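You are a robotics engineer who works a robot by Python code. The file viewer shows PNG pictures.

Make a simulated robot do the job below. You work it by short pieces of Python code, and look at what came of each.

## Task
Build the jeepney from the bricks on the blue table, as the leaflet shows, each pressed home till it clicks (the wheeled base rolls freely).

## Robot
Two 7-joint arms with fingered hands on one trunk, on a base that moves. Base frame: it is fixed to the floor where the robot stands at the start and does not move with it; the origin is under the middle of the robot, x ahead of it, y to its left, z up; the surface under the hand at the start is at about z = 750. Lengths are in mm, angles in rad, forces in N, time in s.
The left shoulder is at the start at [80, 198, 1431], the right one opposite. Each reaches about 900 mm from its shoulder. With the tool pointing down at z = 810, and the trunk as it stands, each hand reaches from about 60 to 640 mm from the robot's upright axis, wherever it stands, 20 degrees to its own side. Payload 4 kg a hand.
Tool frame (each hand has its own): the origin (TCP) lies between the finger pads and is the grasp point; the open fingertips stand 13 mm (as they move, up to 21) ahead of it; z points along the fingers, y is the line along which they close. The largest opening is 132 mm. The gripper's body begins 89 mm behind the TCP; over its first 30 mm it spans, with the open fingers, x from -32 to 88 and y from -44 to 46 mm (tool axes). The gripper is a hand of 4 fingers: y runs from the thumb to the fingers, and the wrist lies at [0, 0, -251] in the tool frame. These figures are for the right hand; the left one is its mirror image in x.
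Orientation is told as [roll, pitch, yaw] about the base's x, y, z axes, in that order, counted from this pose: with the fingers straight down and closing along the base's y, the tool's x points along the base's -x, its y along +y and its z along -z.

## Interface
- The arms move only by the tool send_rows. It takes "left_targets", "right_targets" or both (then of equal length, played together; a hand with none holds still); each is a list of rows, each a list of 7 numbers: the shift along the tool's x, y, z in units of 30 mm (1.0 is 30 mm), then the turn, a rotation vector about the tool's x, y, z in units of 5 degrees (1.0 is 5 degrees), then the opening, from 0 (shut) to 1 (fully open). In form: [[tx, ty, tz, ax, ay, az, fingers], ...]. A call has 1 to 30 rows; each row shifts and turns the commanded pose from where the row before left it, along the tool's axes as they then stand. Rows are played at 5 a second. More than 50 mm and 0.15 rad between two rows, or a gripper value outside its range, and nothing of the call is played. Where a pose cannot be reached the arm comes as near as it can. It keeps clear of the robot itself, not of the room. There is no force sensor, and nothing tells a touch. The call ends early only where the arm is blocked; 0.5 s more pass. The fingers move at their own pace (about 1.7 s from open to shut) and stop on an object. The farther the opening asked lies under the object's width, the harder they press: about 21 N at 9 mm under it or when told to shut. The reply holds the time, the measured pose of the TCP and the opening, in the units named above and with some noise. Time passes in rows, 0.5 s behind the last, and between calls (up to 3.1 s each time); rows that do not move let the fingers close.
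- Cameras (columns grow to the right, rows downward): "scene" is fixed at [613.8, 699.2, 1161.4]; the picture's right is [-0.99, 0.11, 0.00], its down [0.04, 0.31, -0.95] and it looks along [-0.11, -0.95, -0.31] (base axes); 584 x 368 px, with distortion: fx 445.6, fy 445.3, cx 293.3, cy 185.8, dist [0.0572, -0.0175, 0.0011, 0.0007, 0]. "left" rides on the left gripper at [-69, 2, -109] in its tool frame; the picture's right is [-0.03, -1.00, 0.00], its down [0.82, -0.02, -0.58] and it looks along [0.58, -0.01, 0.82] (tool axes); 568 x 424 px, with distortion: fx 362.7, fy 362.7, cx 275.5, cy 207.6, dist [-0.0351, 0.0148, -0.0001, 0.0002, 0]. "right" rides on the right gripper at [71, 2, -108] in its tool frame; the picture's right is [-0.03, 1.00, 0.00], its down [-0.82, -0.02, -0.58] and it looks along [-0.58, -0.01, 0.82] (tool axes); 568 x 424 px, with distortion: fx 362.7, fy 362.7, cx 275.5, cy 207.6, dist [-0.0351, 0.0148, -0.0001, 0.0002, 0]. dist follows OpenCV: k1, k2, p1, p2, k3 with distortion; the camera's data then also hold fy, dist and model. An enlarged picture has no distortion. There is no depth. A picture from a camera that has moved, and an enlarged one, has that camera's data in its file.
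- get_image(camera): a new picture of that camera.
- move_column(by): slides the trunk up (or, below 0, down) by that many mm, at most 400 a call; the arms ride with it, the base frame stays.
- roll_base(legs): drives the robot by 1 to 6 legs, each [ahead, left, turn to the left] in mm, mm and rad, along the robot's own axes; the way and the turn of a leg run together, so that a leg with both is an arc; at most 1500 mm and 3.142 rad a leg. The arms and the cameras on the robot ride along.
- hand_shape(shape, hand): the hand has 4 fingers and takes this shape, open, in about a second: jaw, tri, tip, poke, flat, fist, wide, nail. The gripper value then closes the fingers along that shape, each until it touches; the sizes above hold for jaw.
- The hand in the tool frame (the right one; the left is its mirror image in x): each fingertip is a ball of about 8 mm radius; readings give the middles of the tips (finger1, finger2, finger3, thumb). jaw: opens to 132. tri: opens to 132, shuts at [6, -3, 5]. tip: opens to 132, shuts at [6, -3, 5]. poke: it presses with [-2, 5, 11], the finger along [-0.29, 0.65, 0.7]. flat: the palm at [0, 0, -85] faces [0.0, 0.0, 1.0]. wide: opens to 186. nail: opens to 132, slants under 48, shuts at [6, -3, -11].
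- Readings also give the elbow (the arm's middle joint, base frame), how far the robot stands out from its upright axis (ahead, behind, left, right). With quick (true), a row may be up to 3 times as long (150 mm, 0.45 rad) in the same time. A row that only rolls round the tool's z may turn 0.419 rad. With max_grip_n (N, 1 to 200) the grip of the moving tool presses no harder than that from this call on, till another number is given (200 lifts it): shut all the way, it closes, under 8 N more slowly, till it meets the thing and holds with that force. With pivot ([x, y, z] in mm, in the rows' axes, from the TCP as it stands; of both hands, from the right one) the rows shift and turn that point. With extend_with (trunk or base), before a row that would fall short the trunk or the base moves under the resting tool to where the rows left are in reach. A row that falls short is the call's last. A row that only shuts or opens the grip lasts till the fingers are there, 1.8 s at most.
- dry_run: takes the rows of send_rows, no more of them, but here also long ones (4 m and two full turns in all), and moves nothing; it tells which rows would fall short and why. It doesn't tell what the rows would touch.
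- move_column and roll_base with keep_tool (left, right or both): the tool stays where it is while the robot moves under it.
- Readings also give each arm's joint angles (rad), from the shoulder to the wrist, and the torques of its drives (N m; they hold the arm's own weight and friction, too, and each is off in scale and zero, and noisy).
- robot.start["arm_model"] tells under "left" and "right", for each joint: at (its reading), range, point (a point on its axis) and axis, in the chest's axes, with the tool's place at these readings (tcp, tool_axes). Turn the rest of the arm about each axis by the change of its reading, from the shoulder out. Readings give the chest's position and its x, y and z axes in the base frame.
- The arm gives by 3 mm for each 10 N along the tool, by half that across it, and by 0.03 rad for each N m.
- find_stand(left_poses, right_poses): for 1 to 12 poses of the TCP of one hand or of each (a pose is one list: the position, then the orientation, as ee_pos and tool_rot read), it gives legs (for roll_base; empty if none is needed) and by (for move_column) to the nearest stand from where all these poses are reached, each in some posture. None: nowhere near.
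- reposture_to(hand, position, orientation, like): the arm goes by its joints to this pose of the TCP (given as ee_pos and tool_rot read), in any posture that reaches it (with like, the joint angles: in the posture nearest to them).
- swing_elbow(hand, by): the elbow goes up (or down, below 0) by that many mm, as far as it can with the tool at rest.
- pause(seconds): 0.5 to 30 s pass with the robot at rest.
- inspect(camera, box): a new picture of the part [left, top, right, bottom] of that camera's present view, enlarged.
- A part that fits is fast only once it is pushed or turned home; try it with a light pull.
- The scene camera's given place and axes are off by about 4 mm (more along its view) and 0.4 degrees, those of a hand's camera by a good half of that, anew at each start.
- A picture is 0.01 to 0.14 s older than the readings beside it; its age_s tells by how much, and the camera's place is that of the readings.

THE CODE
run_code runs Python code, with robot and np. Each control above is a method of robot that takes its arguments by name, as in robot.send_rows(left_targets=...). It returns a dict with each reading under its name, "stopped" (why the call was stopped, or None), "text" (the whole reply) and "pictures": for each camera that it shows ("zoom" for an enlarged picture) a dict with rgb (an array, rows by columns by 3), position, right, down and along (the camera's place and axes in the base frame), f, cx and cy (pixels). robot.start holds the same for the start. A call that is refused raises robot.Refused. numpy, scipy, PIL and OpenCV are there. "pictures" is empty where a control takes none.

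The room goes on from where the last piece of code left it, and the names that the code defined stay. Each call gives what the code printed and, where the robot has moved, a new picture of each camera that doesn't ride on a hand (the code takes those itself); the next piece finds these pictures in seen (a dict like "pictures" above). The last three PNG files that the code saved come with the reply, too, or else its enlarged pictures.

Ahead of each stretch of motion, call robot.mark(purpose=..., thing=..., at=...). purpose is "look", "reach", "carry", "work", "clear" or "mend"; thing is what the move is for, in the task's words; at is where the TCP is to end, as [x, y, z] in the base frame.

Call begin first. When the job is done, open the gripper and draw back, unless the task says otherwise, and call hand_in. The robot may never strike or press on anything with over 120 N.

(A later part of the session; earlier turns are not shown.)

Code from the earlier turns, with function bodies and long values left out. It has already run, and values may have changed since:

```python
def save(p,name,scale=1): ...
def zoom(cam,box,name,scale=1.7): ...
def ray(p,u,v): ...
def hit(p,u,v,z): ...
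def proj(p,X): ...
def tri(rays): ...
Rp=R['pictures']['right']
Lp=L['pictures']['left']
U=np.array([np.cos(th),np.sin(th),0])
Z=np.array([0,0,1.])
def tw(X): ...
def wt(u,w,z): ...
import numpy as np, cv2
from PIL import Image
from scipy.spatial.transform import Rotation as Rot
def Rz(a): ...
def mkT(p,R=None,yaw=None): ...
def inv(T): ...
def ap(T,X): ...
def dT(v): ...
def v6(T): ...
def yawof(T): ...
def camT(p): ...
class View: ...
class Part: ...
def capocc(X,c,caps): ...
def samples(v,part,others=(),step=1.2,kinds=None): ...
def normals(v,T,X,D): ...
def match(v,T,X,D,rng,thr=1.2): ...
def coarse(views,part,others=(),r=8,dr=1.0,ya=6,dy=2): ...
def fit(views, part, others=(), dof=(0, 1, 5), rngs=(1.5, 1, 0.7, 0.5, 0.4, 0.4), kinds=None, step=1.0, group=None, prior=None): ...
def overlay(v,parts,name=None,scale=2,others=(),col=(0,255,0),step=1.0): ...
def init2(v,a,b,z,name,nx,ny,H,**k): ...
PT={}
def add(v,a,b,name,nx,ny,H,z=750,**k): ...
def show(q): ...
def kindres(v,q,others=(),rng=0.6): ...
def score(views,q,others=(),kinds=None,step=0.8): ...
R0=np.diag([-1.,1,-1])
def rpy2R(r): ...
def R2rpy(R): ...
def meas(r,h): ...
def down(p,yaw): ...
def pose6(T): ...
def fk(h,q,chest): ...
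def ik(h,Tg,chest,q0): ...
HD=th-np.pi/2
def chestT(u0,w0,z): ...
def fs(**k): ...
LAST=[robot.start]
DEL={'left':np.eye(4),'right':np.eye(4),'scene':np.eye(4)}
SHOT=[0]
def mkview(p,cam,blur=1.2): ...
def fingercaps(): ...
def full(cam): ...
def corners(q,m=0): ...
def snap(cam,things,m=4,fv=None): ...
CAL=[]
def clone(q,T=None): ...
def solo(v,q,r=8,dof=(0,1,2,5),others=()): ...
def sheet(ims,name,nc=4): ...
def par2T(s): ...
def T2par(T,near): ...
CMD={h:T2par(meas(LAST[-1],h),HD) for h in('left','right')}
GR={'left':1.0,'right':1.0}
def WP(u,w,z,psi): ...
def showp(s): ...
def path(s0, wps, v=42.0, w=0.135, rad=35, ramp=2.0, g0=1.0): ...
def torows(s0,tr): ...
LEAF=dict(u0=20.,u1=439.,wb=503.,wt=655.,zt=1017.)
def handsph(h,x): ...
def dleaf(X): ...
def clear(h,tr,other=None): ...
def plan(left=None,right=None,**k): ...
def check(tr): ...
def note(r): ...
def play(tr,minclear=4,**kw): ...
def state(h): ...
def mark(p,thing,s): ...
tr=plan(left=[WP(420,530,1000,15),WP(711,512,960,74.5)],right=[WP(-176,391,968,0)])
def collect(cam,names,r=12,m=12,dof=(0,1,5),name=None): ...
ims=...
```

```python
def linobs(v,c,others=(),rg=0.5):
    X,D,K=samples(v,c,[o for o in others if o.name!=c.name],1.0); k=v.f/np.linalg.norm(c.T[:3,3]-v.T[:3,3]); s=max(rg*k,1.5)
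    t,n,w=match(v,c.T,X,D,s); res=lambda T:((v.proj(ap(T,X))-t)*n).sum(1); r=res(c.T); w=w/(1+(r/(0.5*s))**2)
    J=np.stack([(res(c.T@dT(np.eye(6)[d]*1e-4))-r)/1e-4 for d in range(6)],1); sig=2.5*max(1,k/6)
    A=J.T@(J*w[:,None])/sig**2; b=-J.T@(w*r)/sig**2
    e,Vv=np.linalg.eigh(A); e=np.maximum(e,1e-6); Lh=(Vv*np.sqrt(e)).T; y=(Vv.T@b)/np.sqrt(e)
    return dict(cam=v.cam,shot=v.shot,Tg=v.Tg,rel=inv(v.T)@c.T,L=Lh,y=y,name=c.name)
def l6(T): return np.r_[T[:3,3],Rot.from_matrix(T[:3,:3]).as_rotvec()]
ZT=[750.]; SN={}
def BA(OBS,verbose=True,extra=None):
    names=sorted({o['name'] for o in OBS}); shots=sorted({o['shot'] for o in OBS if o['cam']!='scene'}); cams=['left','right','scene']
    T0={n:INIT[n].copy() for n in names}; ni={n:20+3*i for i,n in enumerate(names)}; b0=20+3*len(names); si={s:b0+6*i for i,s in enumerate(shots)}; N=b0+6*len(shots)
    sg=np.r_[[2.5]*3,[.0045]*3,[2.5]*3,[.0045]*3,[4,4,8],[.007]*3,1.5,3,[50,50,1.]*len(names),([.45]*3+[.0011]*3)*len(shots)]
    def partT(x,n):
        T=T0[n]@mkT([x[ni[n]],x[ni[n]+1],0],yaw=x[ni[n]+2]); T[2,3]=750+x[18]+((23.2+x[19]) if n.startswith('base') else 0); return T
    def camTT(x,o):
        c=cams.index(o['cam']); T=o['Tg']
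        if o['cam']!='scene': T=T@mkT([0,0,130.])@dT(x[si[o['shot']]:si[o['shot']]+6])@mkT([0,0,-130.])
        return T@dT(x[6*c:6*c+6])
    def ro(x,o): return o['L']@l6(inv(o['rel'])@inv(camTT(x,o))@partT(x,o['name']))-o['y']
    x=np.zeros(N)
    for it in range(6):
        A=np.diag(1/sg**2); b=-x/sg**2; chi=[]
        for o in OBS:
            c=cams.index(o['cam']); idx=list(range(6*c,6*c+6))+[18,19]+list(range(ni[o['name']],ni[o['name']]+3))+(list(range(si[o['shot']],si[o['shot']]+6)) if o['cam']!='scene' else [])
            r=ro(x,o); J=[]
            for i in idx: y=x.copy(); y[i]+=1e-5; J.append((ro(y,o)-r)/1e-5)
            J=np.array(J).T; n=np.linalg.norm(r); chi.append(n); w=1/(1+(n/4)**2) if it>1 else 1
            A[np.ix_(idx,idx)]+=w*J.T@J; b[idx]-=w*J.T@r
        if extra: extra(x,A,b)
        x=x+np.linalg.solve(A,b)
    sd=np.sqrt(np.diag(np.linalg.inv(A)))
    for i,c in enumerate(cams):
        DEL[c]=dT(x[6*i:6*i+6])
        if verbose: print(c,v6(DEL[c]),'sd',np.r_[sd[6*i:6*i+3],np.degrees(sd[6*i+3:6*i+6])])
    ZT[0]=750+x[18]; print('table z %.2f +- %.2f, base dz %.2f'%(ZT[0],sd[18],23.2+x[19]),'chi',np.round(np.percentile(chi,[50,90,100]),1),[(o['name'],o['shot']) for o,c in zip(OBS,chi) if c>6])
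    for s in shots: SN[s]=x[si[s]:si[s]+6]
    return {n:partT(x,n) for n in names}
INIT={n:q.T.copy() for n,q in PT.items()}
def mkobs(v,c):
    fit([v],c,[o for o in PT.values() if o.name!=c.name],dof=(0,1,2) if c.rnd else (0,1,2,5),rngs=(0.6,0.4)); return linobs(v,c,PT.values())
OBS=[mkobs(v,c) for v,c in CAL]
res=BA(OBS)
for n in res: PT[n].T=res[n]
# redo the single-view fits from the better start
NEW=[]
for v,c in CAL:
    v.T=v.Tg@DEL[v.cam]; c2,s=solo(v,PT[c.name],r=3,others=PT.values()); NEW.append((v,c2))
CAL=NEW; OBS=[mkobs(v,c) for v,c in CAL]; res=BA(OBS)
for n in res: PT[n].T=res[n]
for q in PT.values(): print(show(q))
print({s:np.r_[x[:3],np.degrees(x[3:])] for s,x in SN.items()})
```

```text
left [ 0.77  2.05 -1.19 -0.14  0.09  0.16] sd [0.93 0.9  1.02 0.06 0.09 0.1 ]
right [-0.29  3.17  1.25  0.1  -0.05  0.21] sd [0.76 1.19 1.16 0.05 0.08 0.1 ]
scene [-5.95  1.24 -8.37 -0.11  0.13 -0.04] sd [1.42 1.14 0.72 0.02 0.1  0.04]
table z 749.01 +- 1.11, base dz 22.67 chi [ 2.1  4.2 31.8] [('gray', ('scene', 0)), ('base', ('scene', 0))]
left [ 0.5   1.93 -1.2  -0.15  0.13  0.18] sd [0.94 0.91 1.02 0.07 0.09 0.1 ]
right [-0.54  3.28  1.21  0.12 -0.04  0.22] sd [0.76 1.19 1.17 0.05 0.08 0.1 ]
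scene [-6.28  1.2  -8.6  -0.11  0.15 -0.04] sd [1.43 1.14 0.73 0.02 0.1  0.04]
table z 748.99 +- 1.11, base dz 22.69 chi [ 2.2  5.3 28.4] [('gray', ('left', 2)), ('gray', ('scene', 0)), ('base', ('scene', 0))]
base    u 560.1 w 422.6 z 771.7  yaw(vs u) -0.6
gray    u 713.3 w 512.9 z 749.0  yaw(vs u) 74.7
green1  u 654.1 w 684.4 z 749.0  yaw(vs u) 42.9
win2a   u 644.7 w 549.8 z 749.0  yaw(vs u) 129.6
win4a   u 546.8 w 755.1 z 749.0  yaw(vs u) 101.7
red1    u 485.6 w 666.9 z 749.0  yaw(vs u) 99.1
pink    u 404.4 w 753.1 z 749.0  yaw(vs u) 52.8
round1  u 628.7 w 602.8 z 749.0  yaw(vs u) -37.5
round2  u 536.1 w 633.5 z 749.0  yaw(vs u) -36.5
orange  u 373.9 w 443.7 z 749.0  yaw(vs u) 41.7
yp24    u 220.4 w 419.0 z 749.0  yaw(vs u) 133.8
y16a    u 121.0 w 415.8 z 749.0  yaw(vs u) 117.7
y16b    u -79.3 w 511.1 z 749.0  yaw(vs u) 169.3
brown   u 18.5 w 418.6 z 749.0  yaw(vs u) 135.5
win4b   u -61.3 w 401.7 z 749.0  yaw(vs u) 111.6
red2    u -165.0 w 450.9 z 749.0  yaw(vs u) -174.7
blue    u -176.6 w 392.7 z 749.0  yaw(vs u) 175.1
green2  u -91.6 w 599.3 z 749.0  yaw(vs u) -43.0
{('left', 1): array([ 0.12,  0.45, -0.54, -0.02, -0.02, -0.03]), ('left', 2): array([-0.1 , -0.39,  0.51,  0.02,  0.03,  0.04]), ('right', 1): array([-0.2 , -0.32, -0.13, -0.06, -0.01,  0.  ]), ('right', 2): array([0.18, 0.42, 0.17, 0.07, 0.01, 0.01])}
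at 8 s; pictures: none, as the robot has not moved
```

```python
PT['base'].bottom=False
def column(by):
    r=robot.move_column(by=by); note(r)
    for h in CMD: CMD[h][2]+=by; state(h)
mark('reach','blue 2x4 brick',WP(-176.6,392.7,805,-94.9))
column(-70)
tr=plan(right=[(WP(-176.6,392.7,805,-94.9),dict(g=52/132))]); check(tr); r=play(tr)
print(r['right_fingertips'])
save(robot.get_image(camera='right')['pictures']['right'],'r.png',2)
ims=collect('right',['blue','red2'],r=4,m=6,dof=(0,1,2,5))+collect('left',['gray','win2a','round1','base'],r=4,m=6,dof=(0,1,2,5))
sheet(ims,'b.png',3)
```

```text
t 9.0 left u 710.7 w 511.2 z 892.4 psi 74.5 tilt -0.03 -0.07 | err [-0.29 -0.81  2.4   0.03 -0.03 -0.07] open 131.9 q7 -1.93 chest 1362
t 9.0 right u -174.6 w 390.8 z 899.9 psi 0.1 tilt 0.16 -0.02 | err [ 1.4  -0.16  1.9   0.1   0.16 -0.02] open 132.1 q7 -1.57 chest 1362
right 15 rows; clearance leaflet/other hand (np.float64(177.1), np.float64(762.3))
every row is in reach
right fingertips at the last pose, as now bent (base frame): [[151.0, -472.0, 801.0], [120.0, -491.0, 801.0], [42.0, -365.0, 801.0], [72.0, -346.0, 801.0]]
t 12.5 right u -176.5 w 393.3 z 806.0 psi -94.9 tilt 0.27 0.10 | err [0.13 0.61 1.   0.01 0.27 0.1 ] open 49.7 q7 -0.24 chest 1362
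[[17.9, 32.8, 4.8], [-17.7, 33.0, 4.7], [-18.2, -33.3, 5.4], [18.0, -31.0, 4.9]]
right blue    u -171.7 w 388.2 z 749.9  yaw(vs u) 171.9 0.06 0.63 | was u -176.6 w 392.7 z 749.0  yaw(vs u) 175.1
right red2    u -162.3 w 453.3 z 748.4  yaw(vs u) -174.9 0.69 0.48 | was u -165.0 w 450.9 z 749.0  yaw(vs u) -174.7
left gray    u 708.6 w 513.6 z 747.9  yaw(vs u) 74.4 0.55 0.84 | was u 713.3 w 512.9 z 749.0  yaw(vs u) 74.7
left win2a   u 640.8 w 551.4 z 747.8  yaw(vs u) 129.9 0.64 0.62 | was u 644.7 w 549.8 z 749.0  yaw(vs u) 129.6
left round1  u 623.0 w 605.8 z 744.8  yaw(vs u) -37.5 0.59 0.86 | was u 628.7 w 602.8 z 749.0  yaw(vs u) -37.5
left base    u 558.3 w 424.5 z 773.5  yaw(vs u) -0.6 0.81 0.44 | was u 560.1 w 422.6 z 771.7  yaw(vs u) -0.6
at 12 s; pictures: scene, r.png, b.png
```

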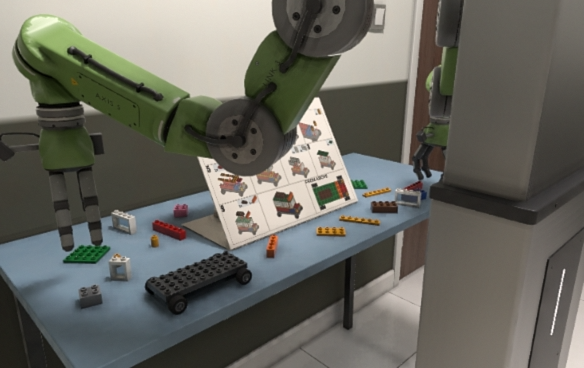

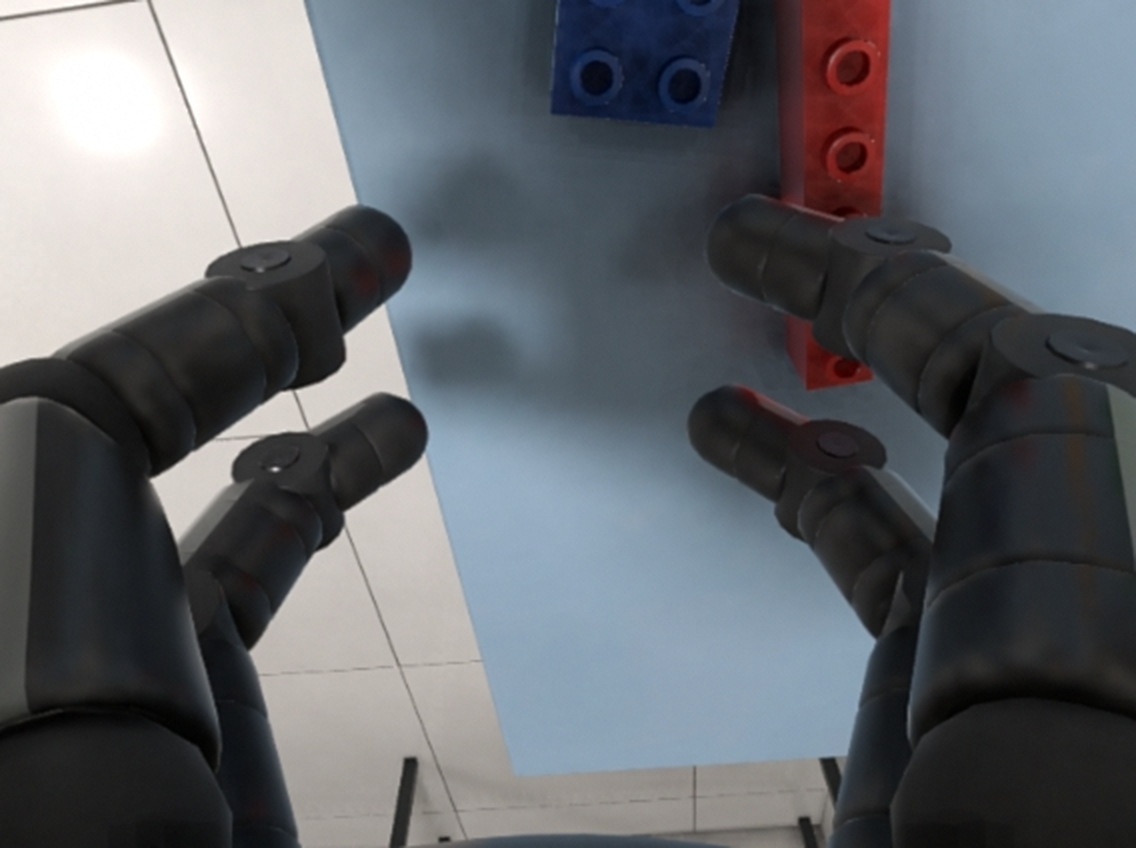

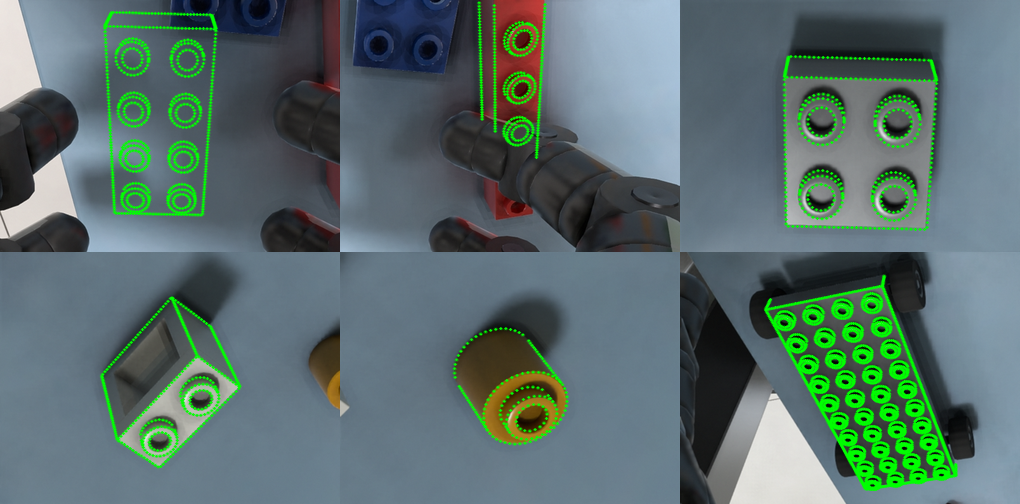

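```python
CAL=[(v,c) for v,c in CAL if not(v.shot==('right',SHOT[0]) and c.name=='blue')]
z=zoom('scene',[365,165,445,215],'a.png',2)
v=mkview(robot.inspect(camera='right',box=[240,0,420,134])['pictures']['zoom'],'right')
fv=full('right'); a=fv.hit(597/2,76/2,749+22.9); b=fv.hit(686/2,87/2,749+22.9); print(tw(a),tw(b),np.linalg.norm(a-b))
ey=(b-a)/np.linalg.norm(b-a); ex=np.cross(Z,ey); ex*=np.sign(ex@U); c=(a+b)/2+24*ex; c[2]=749
old_blue=PT['blue'].T.copy()
PT['blue'].T=mkT(c,yaw=np.arctan2(ex[1],ex[0])); print(show(PT['blue']))
vs=mkview(z,'scene')
c,s=solo(v,PT['blue'],r=3,dof=(0,1,5)); print(show(c),s)
PT['blue'].T=c.T
overlay(v,[c],'b.png'); _=overlay(vs,[PT[n] for n in('blue','red2','win4b','brown','y16b')],'c.png',step=2)
```

```text
[-134.24  404.92  771.9 ] [-137.98  421.    771.9 ] 16.513850487464882
blue    u -112.7 w 418.4 z 749.0  yaw(vs u) -13.1
blue    u -112.6 w 417.4 z 749.0  yaw(vs u) -11.3 {'n': 263, 'inl': 0.49, 'rms': 0.88, 'sd': array([0.04, 0.09, 0.21])}
at 12 s; pictures: a.png, b.png, c.png
```

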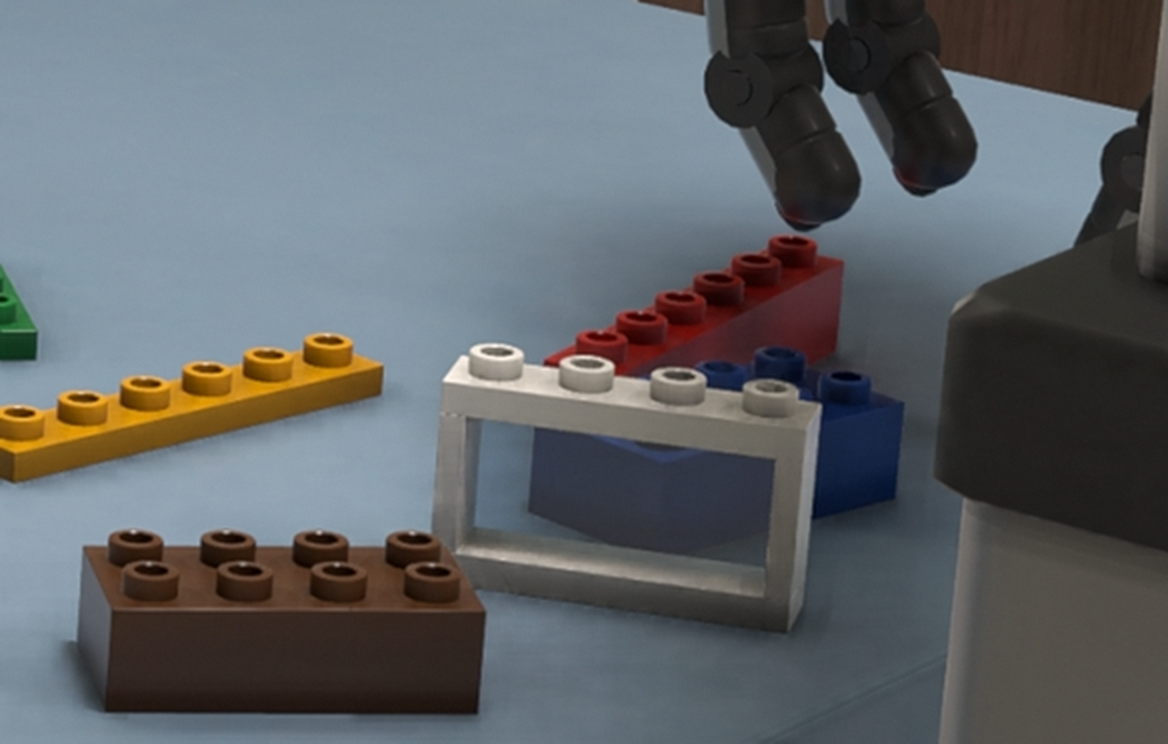

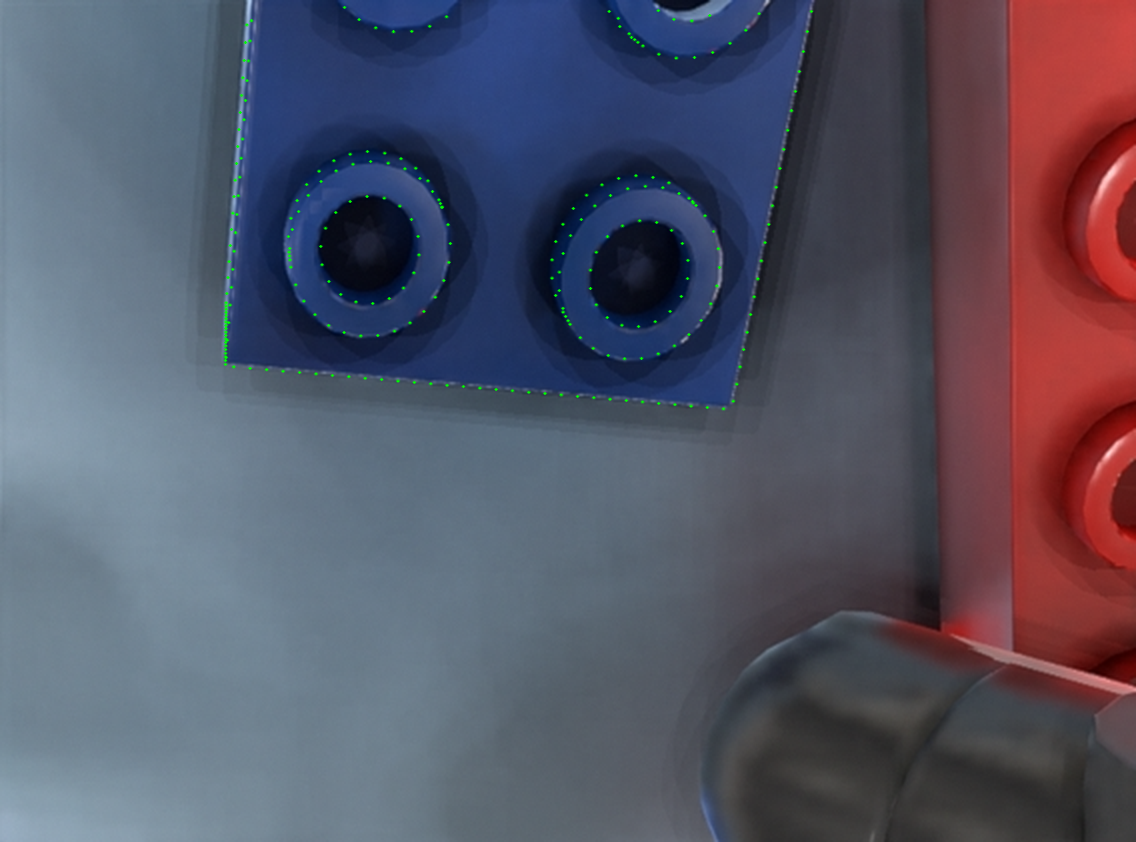

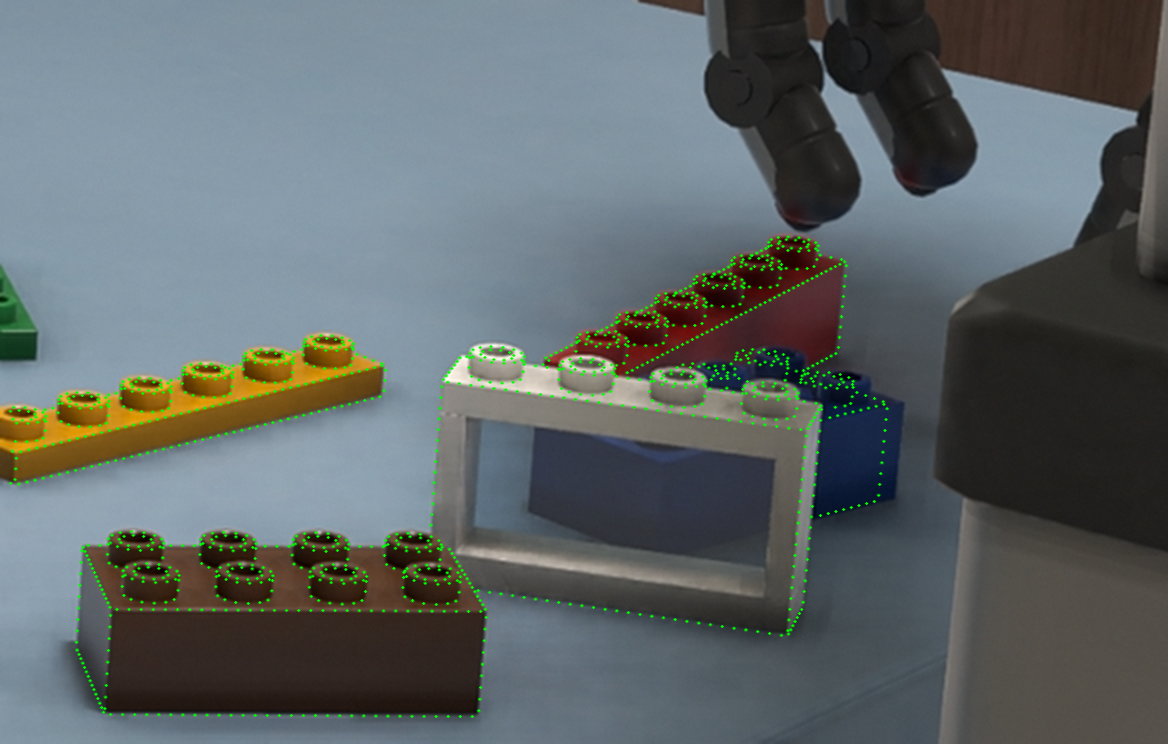

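```python
for v,c in CAL:
    if c.name=='base': c.bottom=False
def recal(redo=True):
    global CAL,OBS
    OBS=[mkobs(v,c) for v,c in CAL]; res=BA(OBS)
    for n in res:
        if n in PT and n not in MOVED: PT[n].T=res[n]
    return res
MOVED={'blue'}
CAL=[(v,c) for v,c in CAL if not(v.shot==('left',2) and c.name=='gray')]
res=recal()
for n in ('base','gray','red2','win4b'): print(show(PT[n]))
g=PT['gray']; t=tw(g.T[:3,3])
mark('reach','grey 2x2 brick',WP(t[0],t[1],810,74.6))
r=robot.hand_shape(shape='tip',hand='left'); note(r); print(r['left_fingertips'],r['left_gripper_width'])
tr=plan(left=[(WP(t[0],t[1],815,74.6),dict(g=52/132))]); check(tr); r=play(tr); print(r['left_fingertips'])
save(robot.get_image(camera='left')['pictures']['left'],'l.png',2)
z=snap('scene',[ap(meas(r,'left'),[[0,-70,-90],[0,70,-90],[0,0,50],[50,0,0],[-50,0,0]])]); save(z.p,'a.png',2)
```

```text
left [ 0.62  1.21 -2.   -0.03  0.12  0.11] sd [0.74 0.77 0.96 0.05 0.07 0.06]
right [-0.24  5.25  2.6   0.12  0.01  0.13] sd [0.42 0.73 0.95 0.05 0.06 0.06]
scene [-5.73  1.35 -7.14 -0.09  0.04 -0.05] sd [0.98 1.11 0.61 0.02 0.05 0.02]
table z 748.92 +- 1.11, base dz 22.74 chi [2.4 4.1 5.5] []
base    u 560.2 w 423.8 z 771.7  yaw(vs u) -0.5
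gray    u 711.9 w 513.4 z 748.9  yaw(vs u) 74.5
red2    u -164.7 w 453.4 z 748.9  yaw(vs u) -174.6
win4b   u -61.0 w 404.0 z 748.9  yaw(vs u) 111.7
[[-18.0, 74.3, 4.8], [17.7, 74.1, 5.0], [18.5, -73.7, 5.5], [-18.2, -74.1, 4.5]] 131.9
left 7 rows; clearance leaflet/other hand (np.float64(223.9), np.float64(756.0))
every row is in reach
left fingertips at the last pose, as now bent (base frame): [[865.0, 98.0, 813.0], [831.0, 84.0, 813.0], [886.0, -53.0, 813.0], [920.0, -40.0, 813.0]]
t 15.9 left u 711.2 w 511.4 z 818.5 psi 74.5 tilt 0.10 -0.09 | err [-0.75 -2.    3.5  -0.07  0.1  -0.09] open 50.8 q7 -1.62 chest 1362
[[-17.6, 34.5, 4.9], [18.1, 33.5, 5.3], [18.0, -34.4, 4.4], [-18.4, -33.9, 4.7]]
at 16 s; pictures: scene, l.png, a.png
```

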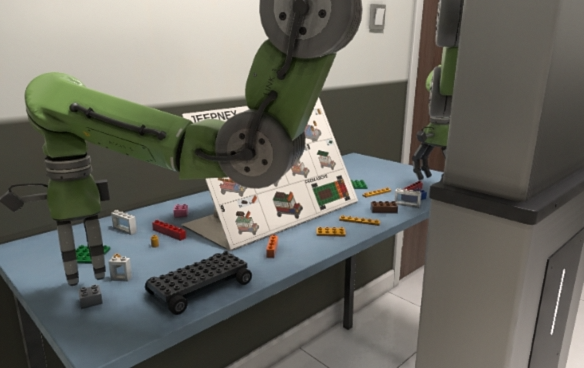

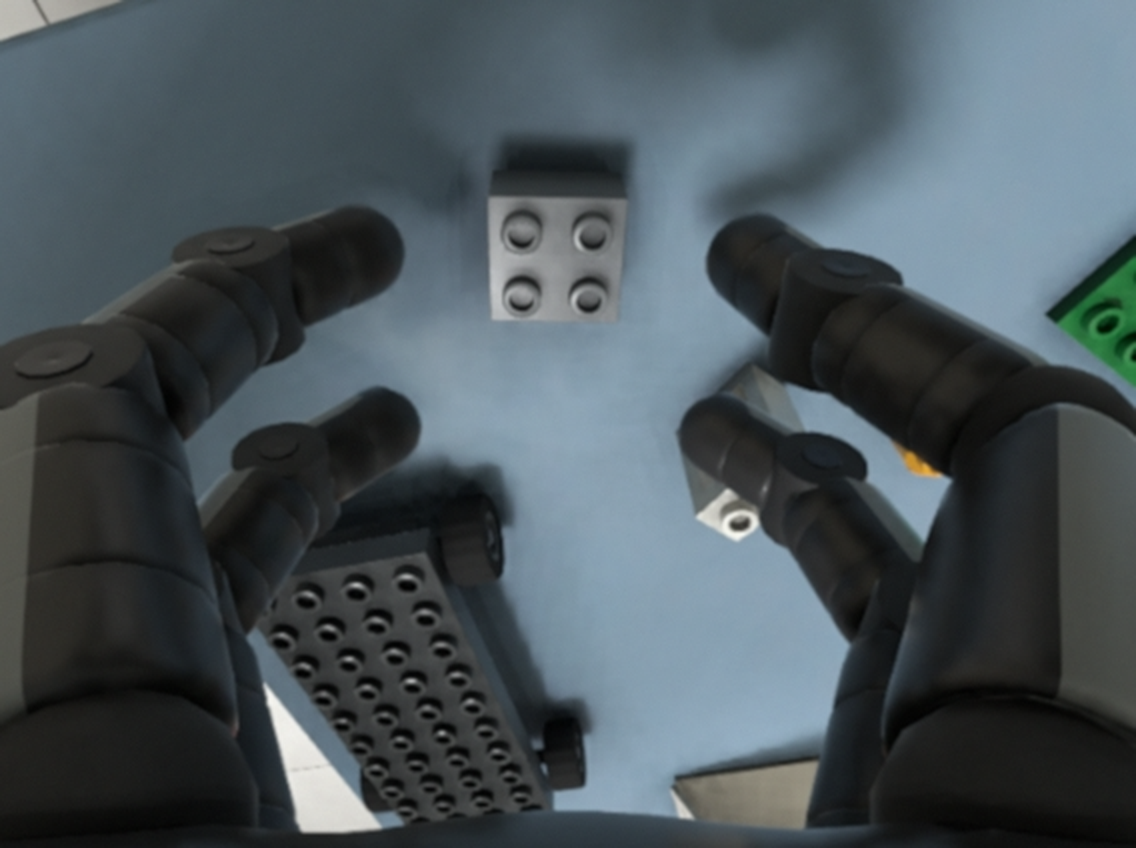

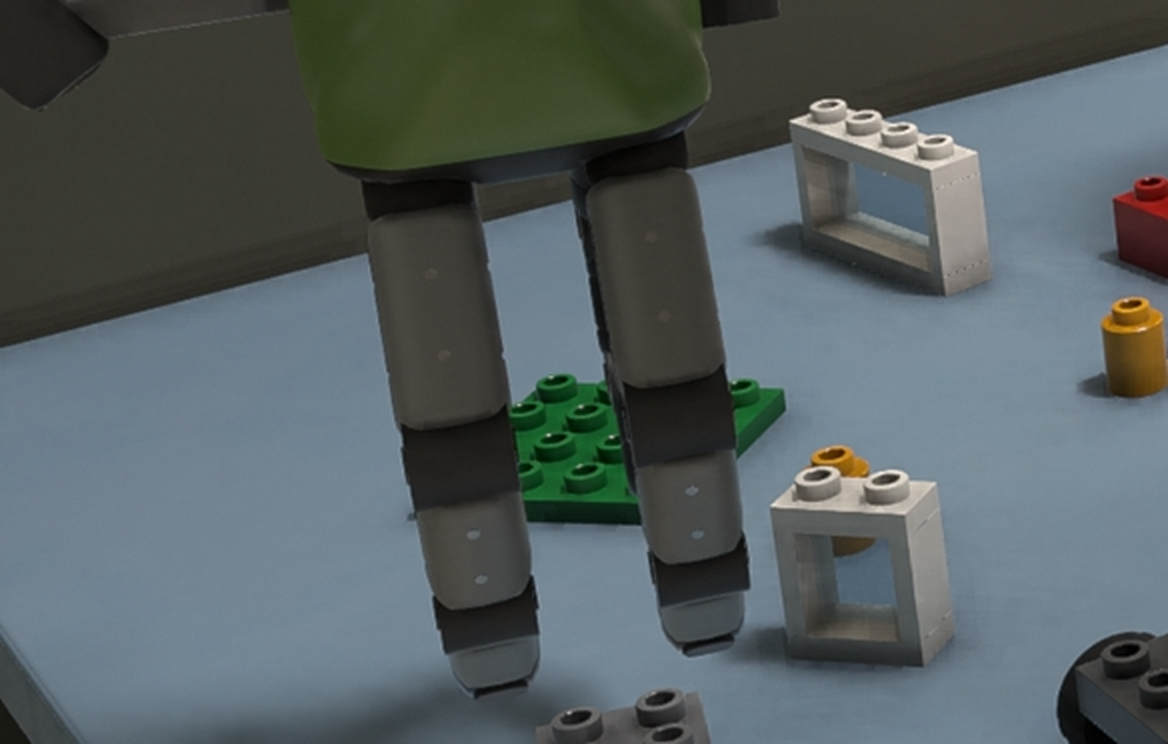

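```python
def ballov(v,T,tips,im=None,scale=2,r=8,col=(255,255,0)):
    if im is None: im=np.array(Image.fromarray(v.rgb).resize((int(v.w*scale),int(v.h*scale)),Image.LANCZOS))
    for t in tips:
        C=ap(T,t); d=C-v.T[:3,3]; L=np.linalg.norm(d); d/=L; a=np.cross(d,v.T[:3,0]); a/=np.linalg.norm(a); b=np.cross(d,a)
        k=np.linspace(0,2*np.pi,60); X=C-d*r*r/L+r*np.sqrt(1-r*r/L/L)*(np.cos(k)[:,None]*a+np.sin(k)[:,None]*b)
        for u in (v.proj(X)+0.5)*scale-0.5: cv2.circle(im,(int(round(u[0]*16)),int(round(u[1]*16))),16,col,-1,cv2.LINE_AA,4)
    return im
r=LAST[-1]; print(r['left_shape'],r['right_fingertips'],r['left_fingertips'])
def gam(im,g=0.6): return (255*(im/255.)**g).astype(np.uint8)
for h,n in(('right','a.png'),('left','b.png')):
    v=mkview(robot.inspect(camera=h,box=[100,70,460,260])['pictures']['zoom'],h); v.rgb=gam(v.rgb)
    Image.fromarray(ballov(v,meas(r,h),r[h+'_fingertips'])).save(n)
    fv=full(h); Ti=inv(meas(r,h)); m=1 if h=='right' else -1
    pts={'right':[(267,259,28),(890,234,28),(1088,345,28.5),(280,457,-8),(836,443,-8)],'left':[(230,245,28),(845,268,28),(52,358,28.5),(280,445,-8),(818,455,-8)]}[h]
    for a,b,x in pts:
        o,d=fv.ray(a/2,b/2); o=ap(Ti,o); d=Ti[:3,:3]@d; print(h,o+d*(m*x-o[0])/d[0])
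v=snap('scene',[ap(meas(r,'right'),[[0,-60,-60],[0,60,-60],[0,0,20]])]); v.rgb=gam(v.rgb); Image.fromarray(ballov(v,meas(r,'right'),r['right_fingertips'])).save('c.png')
```

```text
tip [[18.7, 33.7, 4.8], [-18.2, 33.6, 5.2], [-18.3, -33.9, 4.6], [18.2, -33.6, 5.2]] [[-17.6, 34.5, 4.9], [18.1, 33.5, 5.3], [18.0, -34.4, 4.4], [-18.4, -33.9, 4.7]]
right [ 28.   -39.1  -18.19]
right [ 28.    44.5  -14.66]
right [ 28.5   52.28 -45.96]
right [ -8.   -47.11 -14.91]
right [ -8.    44.5  -14.12]
left [-28.    47.03  -9.66]
left [-28.   -43.59 -13.25]
left [-28.5   54.54 -43.35]
left [  8.    45.85 -11.52]
left [  8.   -48.66 -11.69]
at 16 s; pictures: a.png, b.png, c.png
```

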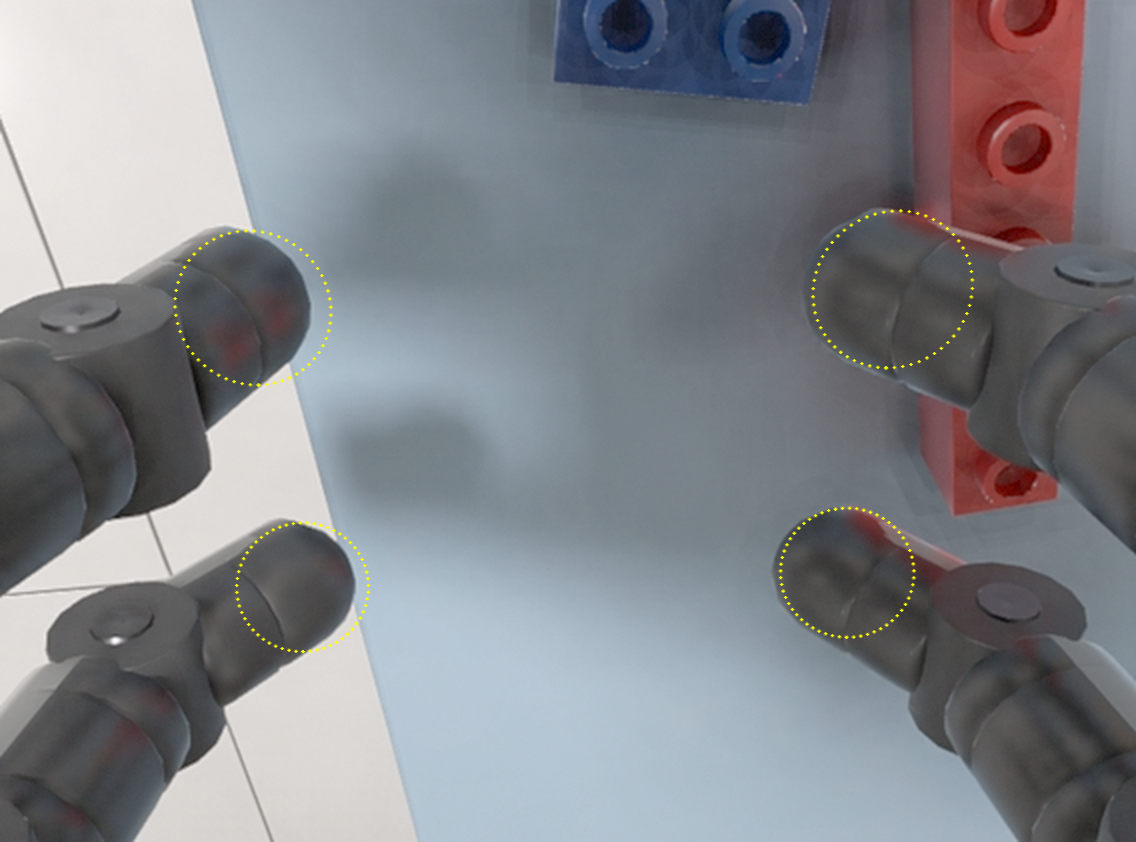

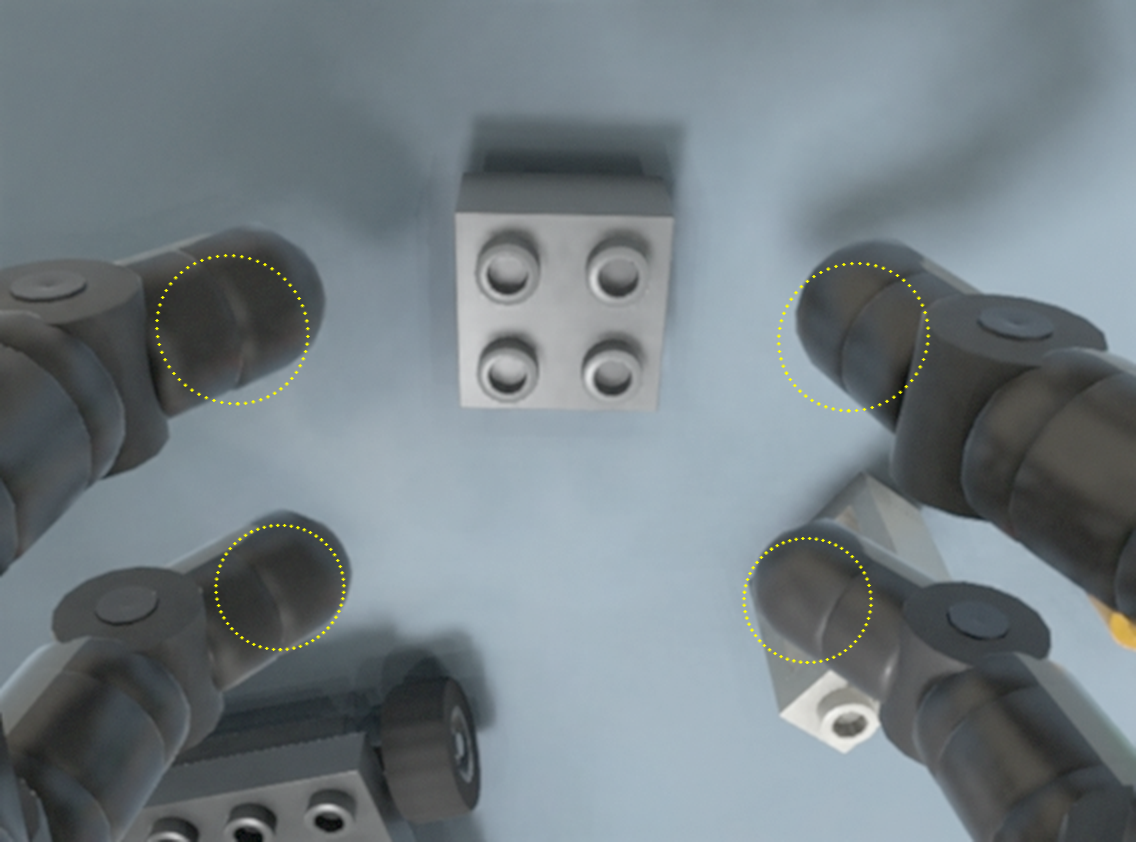

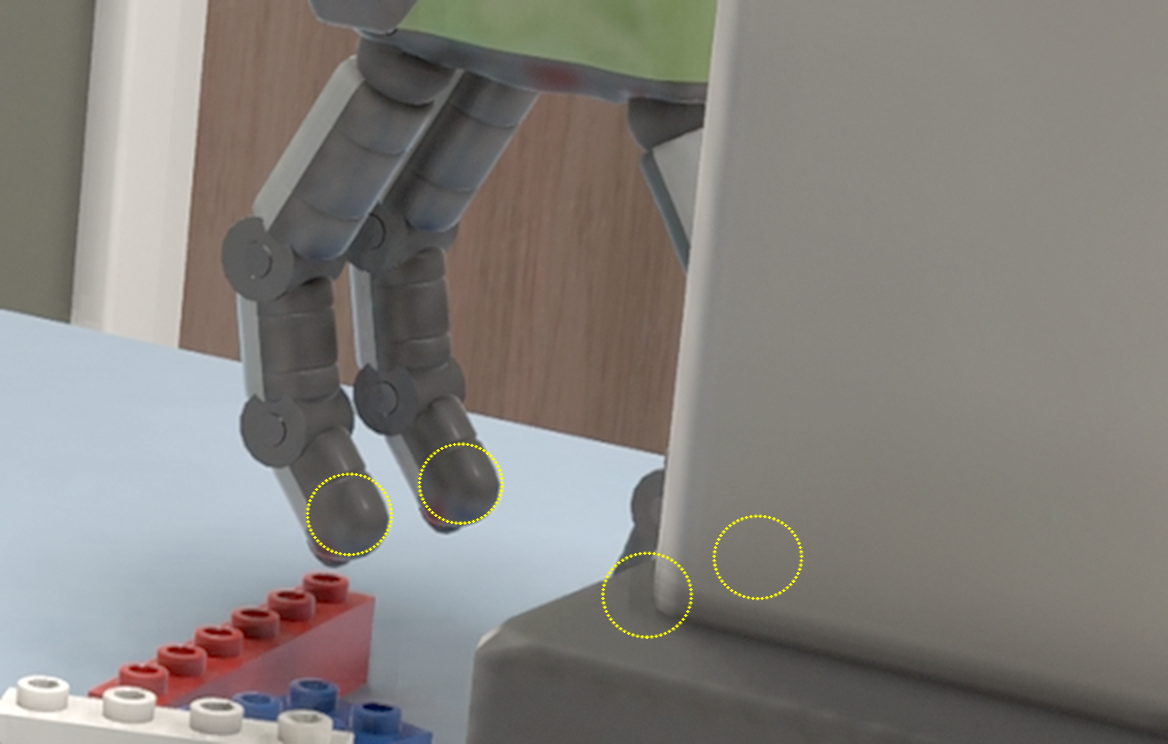

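```python
MS={'left':[],'right':[]}
for v,c in CAL:
    if v.cam!='scene':
        MS[v.cam].append(l6(inv(meas(LAST[v.shot[1]],v.cam))@v.Tg))
print(len(LAST),SHOT)
MT={}
for h in MS:
    a=np.array(MS[h]); print(h,a.mean(0),a.std(0)); MT[h]=dT(np.median(a,0))
FO=[]
for h,pts in dict(left=[(249,302,1,1),(872,315,1,-1),(289,574,-1,1),(815,586,-1,-1)],right=[(234,303,1,-1),(883,287,1,1),(290,584,-1,-1),(839,573,-1,1)]).items():
    v=mkview(robot.inspect(camera=h,box=[100,70,460,260])['pictures']['zoom'],h); m=1 if h=='right' else -1
    for a,b,sx,sy in pts:
        FO.append((h,ap(inv(MT[h]),[18*sx*m,sy*(33.7 if h=='right' else 34.1),5]),np.array([((a+.5)/2-.5-v.cx)/v.f,((b+.5)/2-.5-v.cy)/v.f])))
def extraF(x,A,b):
    for h,Xc,uv in FO:
        c=0 if h=='left' else 6
        def f(d): Y=ap(inv(dT(d)),Xc); return (Y[:2]/Y[2]-uv)*Y[2]/0.45
        d=x[c:c+6]; r=f(d); J=np.stack([(f(d+np.eye(6)[i]*1e-5)-r)/1e-5 for i in range(6)],1); A[c:c+6,c:c+6]+=J.T@J; b[c:c+6]-=J.T@r
ims=collect('left',['gray','base'],r=4,m=6,dof=(0,1,2,5))
def recal():
    global OBS
    OBS=[mkobs(v,c) for v,c in CAL]; res=BA(OBS,extra=extraF)
    for n in res:
        if n in PT and n not in MOVED: PT[n].T=res[n]
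    return res
res=recal()
for h,Xc,uv in FO: Y=ap(inv(DEL[h]),Xc); print(h,(Y[:2]/Y[2]-uv)*Y[2],end='; ')
print()
PT['blue'].T[2,3]=ZT[0]
v=mkview(robot.inspect(camera='right',box=[240,0,420,134])['pictures']['zoom'],'right'); c,s=solo(v,PT['blue'],r=4,dof=(0,1,5)); print(show(c),s); PT['blue'].T=c.T
for n in ('base','gray','red2','win4b'): print(show(PT[n]))
sheet(ims,'b.png')
```

```text
7 [6]
left [ -69.82    1.84 -109.63   -0.48    0.49   -1.54] [0.73 0.31 0.86 0.   0.   0.  ]
right [  69.22    2.11 -107.47   -0.48   -0.49    1.54] [1.39 0.67 0.44 0.   0.   0.  ]
left gray    u 710.7 w 514.0 z 749.0  yaw(vs u) 74.6 0.5 0.9 | was u 711.9 w 513.4 z 748.9  yaw(vs u) 74.5
left base    u 559.4 w 424.8 z 772.5  yaw(vs u) -0.4 0.76 0.49 | was u 560.2 w 423.8 z 771.7  yaw(vs u) -0.5
left [-0.45  1.79 -0.51 -0.    0.15  0.15] sd [0.27 0.24 0.45 0.04 0.05 0.05]
right [-1.44  3.84  3.01  0.12  0.02  0.14] sd [0.24 0.25 0.43 0.05 0.05 0.05]
scene [-4.69  2.47 -6.55 -0.08  0.05 -0.04] sd [0.68 0.51 0.42 0.02 0.04 0.02]
table z 748.07 +- 0.42, base dz 22.73 chi [2.3 4.3 5.6] []
left [-0.2  0.8]; left [-0.34  0.73]; left [-0.5   0.15]; left [ 0.33 -0.29]; right [-0.42 -0.17]; right [-0.4  -0.26]; right [-0.46 -0.51]; right [-0.1  -0.68]; 
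blue    u -114.5 w 415.2 z 748.1  yaw(vs u) -11.0 {'n': 263, 'inl': 0.53, 'rms': 0.82, 'sd': array([0.04, 0.08, 0.2 ])}
base    u 559.4 w 422.8 z 770.8  yaw(vs u) -0.5
gray    u 711.0 w 512.4 z 748.1  yaw(vs u) 74.5
red2    u -165.2 w 452.4 z 748.1  yaw(vs u) -174.6
win4b   u -61.5 w 403.1 z 748.1  yaw(vs u) 111.7
at 16 s; pictures: b.png
```

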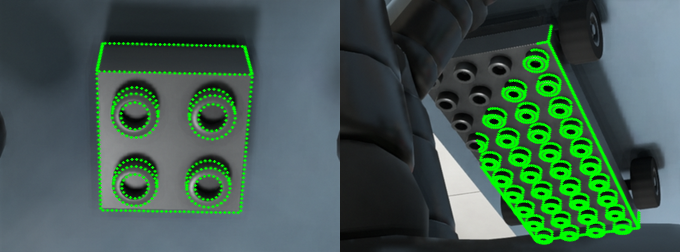

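```python
seen_=set()
for v,c in CAL:
    if v.cam!='scene' and v.shot not in seen_:
        seen_.add(v.shot); print(v.shot,v6(inv(meas(LAST[v.shot[1]],v.cam))@v.Tg), 'SN',np.r_[SN[v.shot][:3],np.degrees(SN[v.shot][3:])])
for h in('left','right'):
    print(h,v6(inv(meas(robot.start,h))@camT((Lp if h=='left' else Rp))))
    print(h,'now',v6(inv(meas(LAST[-1],h))@full(h).Tg))
for k,r in enumerate(LAST):
    ch=mkT(r['chest position'],np.array(r['chest axes']).T)
    print(k,r['clock'],r['robot x, y, heading'],r['chest position'],r['left_ee_pos'],r['right_ee_pos'],[np.round(fk(h,np.array(r[h+'_joint angles']),ch)[0][:3,3]-r[h+'_ee_pos'],1) for h in('left','right')])
print(robot.start['pictures']['scene']['position'],seen['scene']['position'])
```

```text
('right', 1) [  67.94    2.71 -107.06  -27.29  -28.02   88.27] SN [ 0.4  -0.45 -0.33 -0.06 -0.02 -0.01]
('left', 1) [ -68.98    2.4  -108.07  -27.55   28.05  -88.1 ] SN [ 0.97  0.49 -0.41 -0.05  0.06 -0.07]
('right', 2) [  70.55    1.54 -107.96  -27.32  -28.22   88.22] SN [0.7  0.58 0.13 0.08 0.02 0.01]
('left', 2) [ -70.6     1.7  -110.13  -27.41   27.8   -88.23] SN [ 1.02  0.43  0.81 -0.06  0.06  0.04]
('right', 4) [  71.53    0.75 -107.83  -27.36  -28.01   88.49] SN [ 0.22  1.61  0.46 -0.02  0.01  0.02]
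('left', 4) [ -69.28    1.64 -110.06  -27.39   28.2   -88.15] SN [-0.68 -1.17 -0.37  0.08 -0.04 -0.01]
('left', 6) [ -70.13    1.4  -109.16  -27.37   28.13  -88.25] SN [-0.62 -1.08 -0.24  0.03 -0.06  0.06]
left [ -70.08    1.31 -107.64  -27.31   28.03  -88.32]
left now [ -70.13    1.4  -109.16  -27.37   28.13  -88.25]
right [  69.1     1.13 -108.    -27.32  -28.15   88.37]
right now [  71.11    0.11 -107.36  -27.34  -28.25   88.16]
0 0.0 [-0.9, 2.2, -0.001] [1.8, -1.2, 1430.7] [459.1, -18.2, 1003.6] [300.1, -346.6, 968.6] [array([-1.5,  0.9,  1.1]), array([-0.9, -0.2,  1.1])]
1 4.0 [337.2, 104.5, -0.919] [336.6, 101.1, 1427.4] [601.3, -272.9, 1002.2] [241.7, -345.6, 968.5] [array([-2.4,  1.2,  2.7]), array([-0.8,  1. ,  0.8])]
2 7.6 [337.2, 104.6, -0.919] [336.2, 103.0, 1430.7] [874.7, 22.2, 961.7] [96.0, -417.0, 967.9] [array([-1.6,  2.5,  0.1]), array([-1.8,  2.5,  1. ])]
3 9.0 [337.2, 104.6, -0.919] [336.9, 101.5, 1362.1] [875.2, 21.4, 892.4] [96.7, -417.0, 899.9] [array([-0.9,  1.5,  1.5]), array([-1.1,  0.4,  1. ])]
4 12.5 [337.2, 104.6, -0.919] [336.8, 101.5, 1362.1] [875.2, 21.3, 892.0] [96.7, -420.1, 806.0] [array([-1.4,  1.7,  1.2]), array([-1. ,  2.3,  1.2])]
5 13.4 [337.2, 104.6, -0.919] [336.8, 101.5, 1362.1] [875.1, 21.4, 892.1] [96.6, -420.1, 806.3] [array([-1.4,  1.6,  1.1]), array([-0.2,  2.9,  0.6])]
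6 15.9 [337.2, 104.6, -0.919] [336.8, 101.6, 1362.1] [875.7, 21.5, 818.5] [96.6, -420.1, 806.3] [array([-0.4,  1. ,  1.1]), array([-0.1,  3. ,  0.5])]
[ 613.8  699.2 1161.4] [ 613.8  699.2 1161.4]
at 16 s; pictures: none, as the robot has not moved
```

```python
def toolT(v): return v.Tg@inv(MT[v.cam])
def toolpar(v): return T2par(toolT(v),CMD[v.cam][3])
def aim(v,goal):
    # commanded parameters that bring the tool, as seen with view v, to goal (parameters)
    return CMD[v.cam]+(np.array(goal,float)-toolpar(v))
def over(q,h,dz,along=True,near=None,xy=(0,0),tool_xy=(0,0)):
    # tool parameters: tool x along (or across) the part's long axis; dz = ball centre over the part's bottom
    y=yawof(q.T)+(0 if along else np.pi/2); per=np.pi/2 if q.nx==q.ny else np.pi; near=CMD[h][3] if near is None else HD+np.radians(near)
    y+=per*np.round((near-y)/per); p=ap(q.T,[xy[0],xy[1],0])+Z*(dz+5)-(Rz(y)@R0)@np.array([tool_xy[0],tool_xy[1],0.])
    return np.r_[p,y,0,0]
def up(s,dz): s=np.array(s,float); s[2]+=dz; return s
def sh(s,du=0,dw=0,dz=0): s=np.array(s,float); s[:3]+=wt(du,dw,dz); return s
def nominal(h,goal,v=None):
    v=v or full(h); s=aim(v,goal); s[4:]=goal[4:]+TILT0[h]; return s
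TILT0={'left':np.zeros(2),'right':np.zeros(2)}
g=nominal('right',over(PT['blue'],'right',19.2+9.7+7))
print(showp(g),showp(CMD['right']))
mark('reach','blue 2x4 brick',g)
tr=plan(right=[(up(g,8),dict(g=18/132,r=15)),(g,dict(g=16/132,v=12))]); check(tr); r=play(tr); print(r['right_fingertips'])
fv=full('right'); save(fv.p,'r.png',2)
v=snap('right',[PT['blue']],fv=fv); c,s=solo(v,PT['blue'],r=4,dof=(0,1,2,5)); print(show(c),s); print(v6(inv(toolT(v))@c.T)); Image.fromarray(ballov(v,toolT(v),r['right_fingertips'],overlay(v,[c]))).save('b.png')
```

```text
u -117.6 w 417.2 z 787.1 psi -101.1 tilt 0.00 0.00 u -176.6 w 392.7 z 805.0 psi -94.9 tilt 0.00 0.00
right 5 rows; clearance leaflet/other hand (np.float64(129.3), np.float64(697.4))
every row is in reach
right fingertips at the last pose, as now bent (base frame): [[189.0, -425.0, 783.0], [157.0, -441.0, 783.0], [127.0, -380.0, 783.0], [159.0, -364.0, 783.0]]
t 17.4 right u -116.3 w 417.3 z 789.1 psi -101.0 tilt -0.08 0.03 | err [ 1.34  0.1   1.97  0.15 -0.08  0.03] open 16.6 q7 -0.02 chest 1362
[[18.2, 11.5, 3.2], [-17.5, 11.6, 2.8], [-17.7, -11.8, 2.7], [17.7, -13.0, 4.7]]
blue    u -113.8 w 416.7 z 748.2  yaw(vs u) -11.1 {'n': 284, 'inl': 0.7, 'rms': 0.61, 'sd': array([0.08, 0.05, 0.27, 0.12])}
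[  -0.67   -0.38   41.59 -179.78   -0.24    0.3 ]
at 17 s; pictures: scene, r.png, b.png
```

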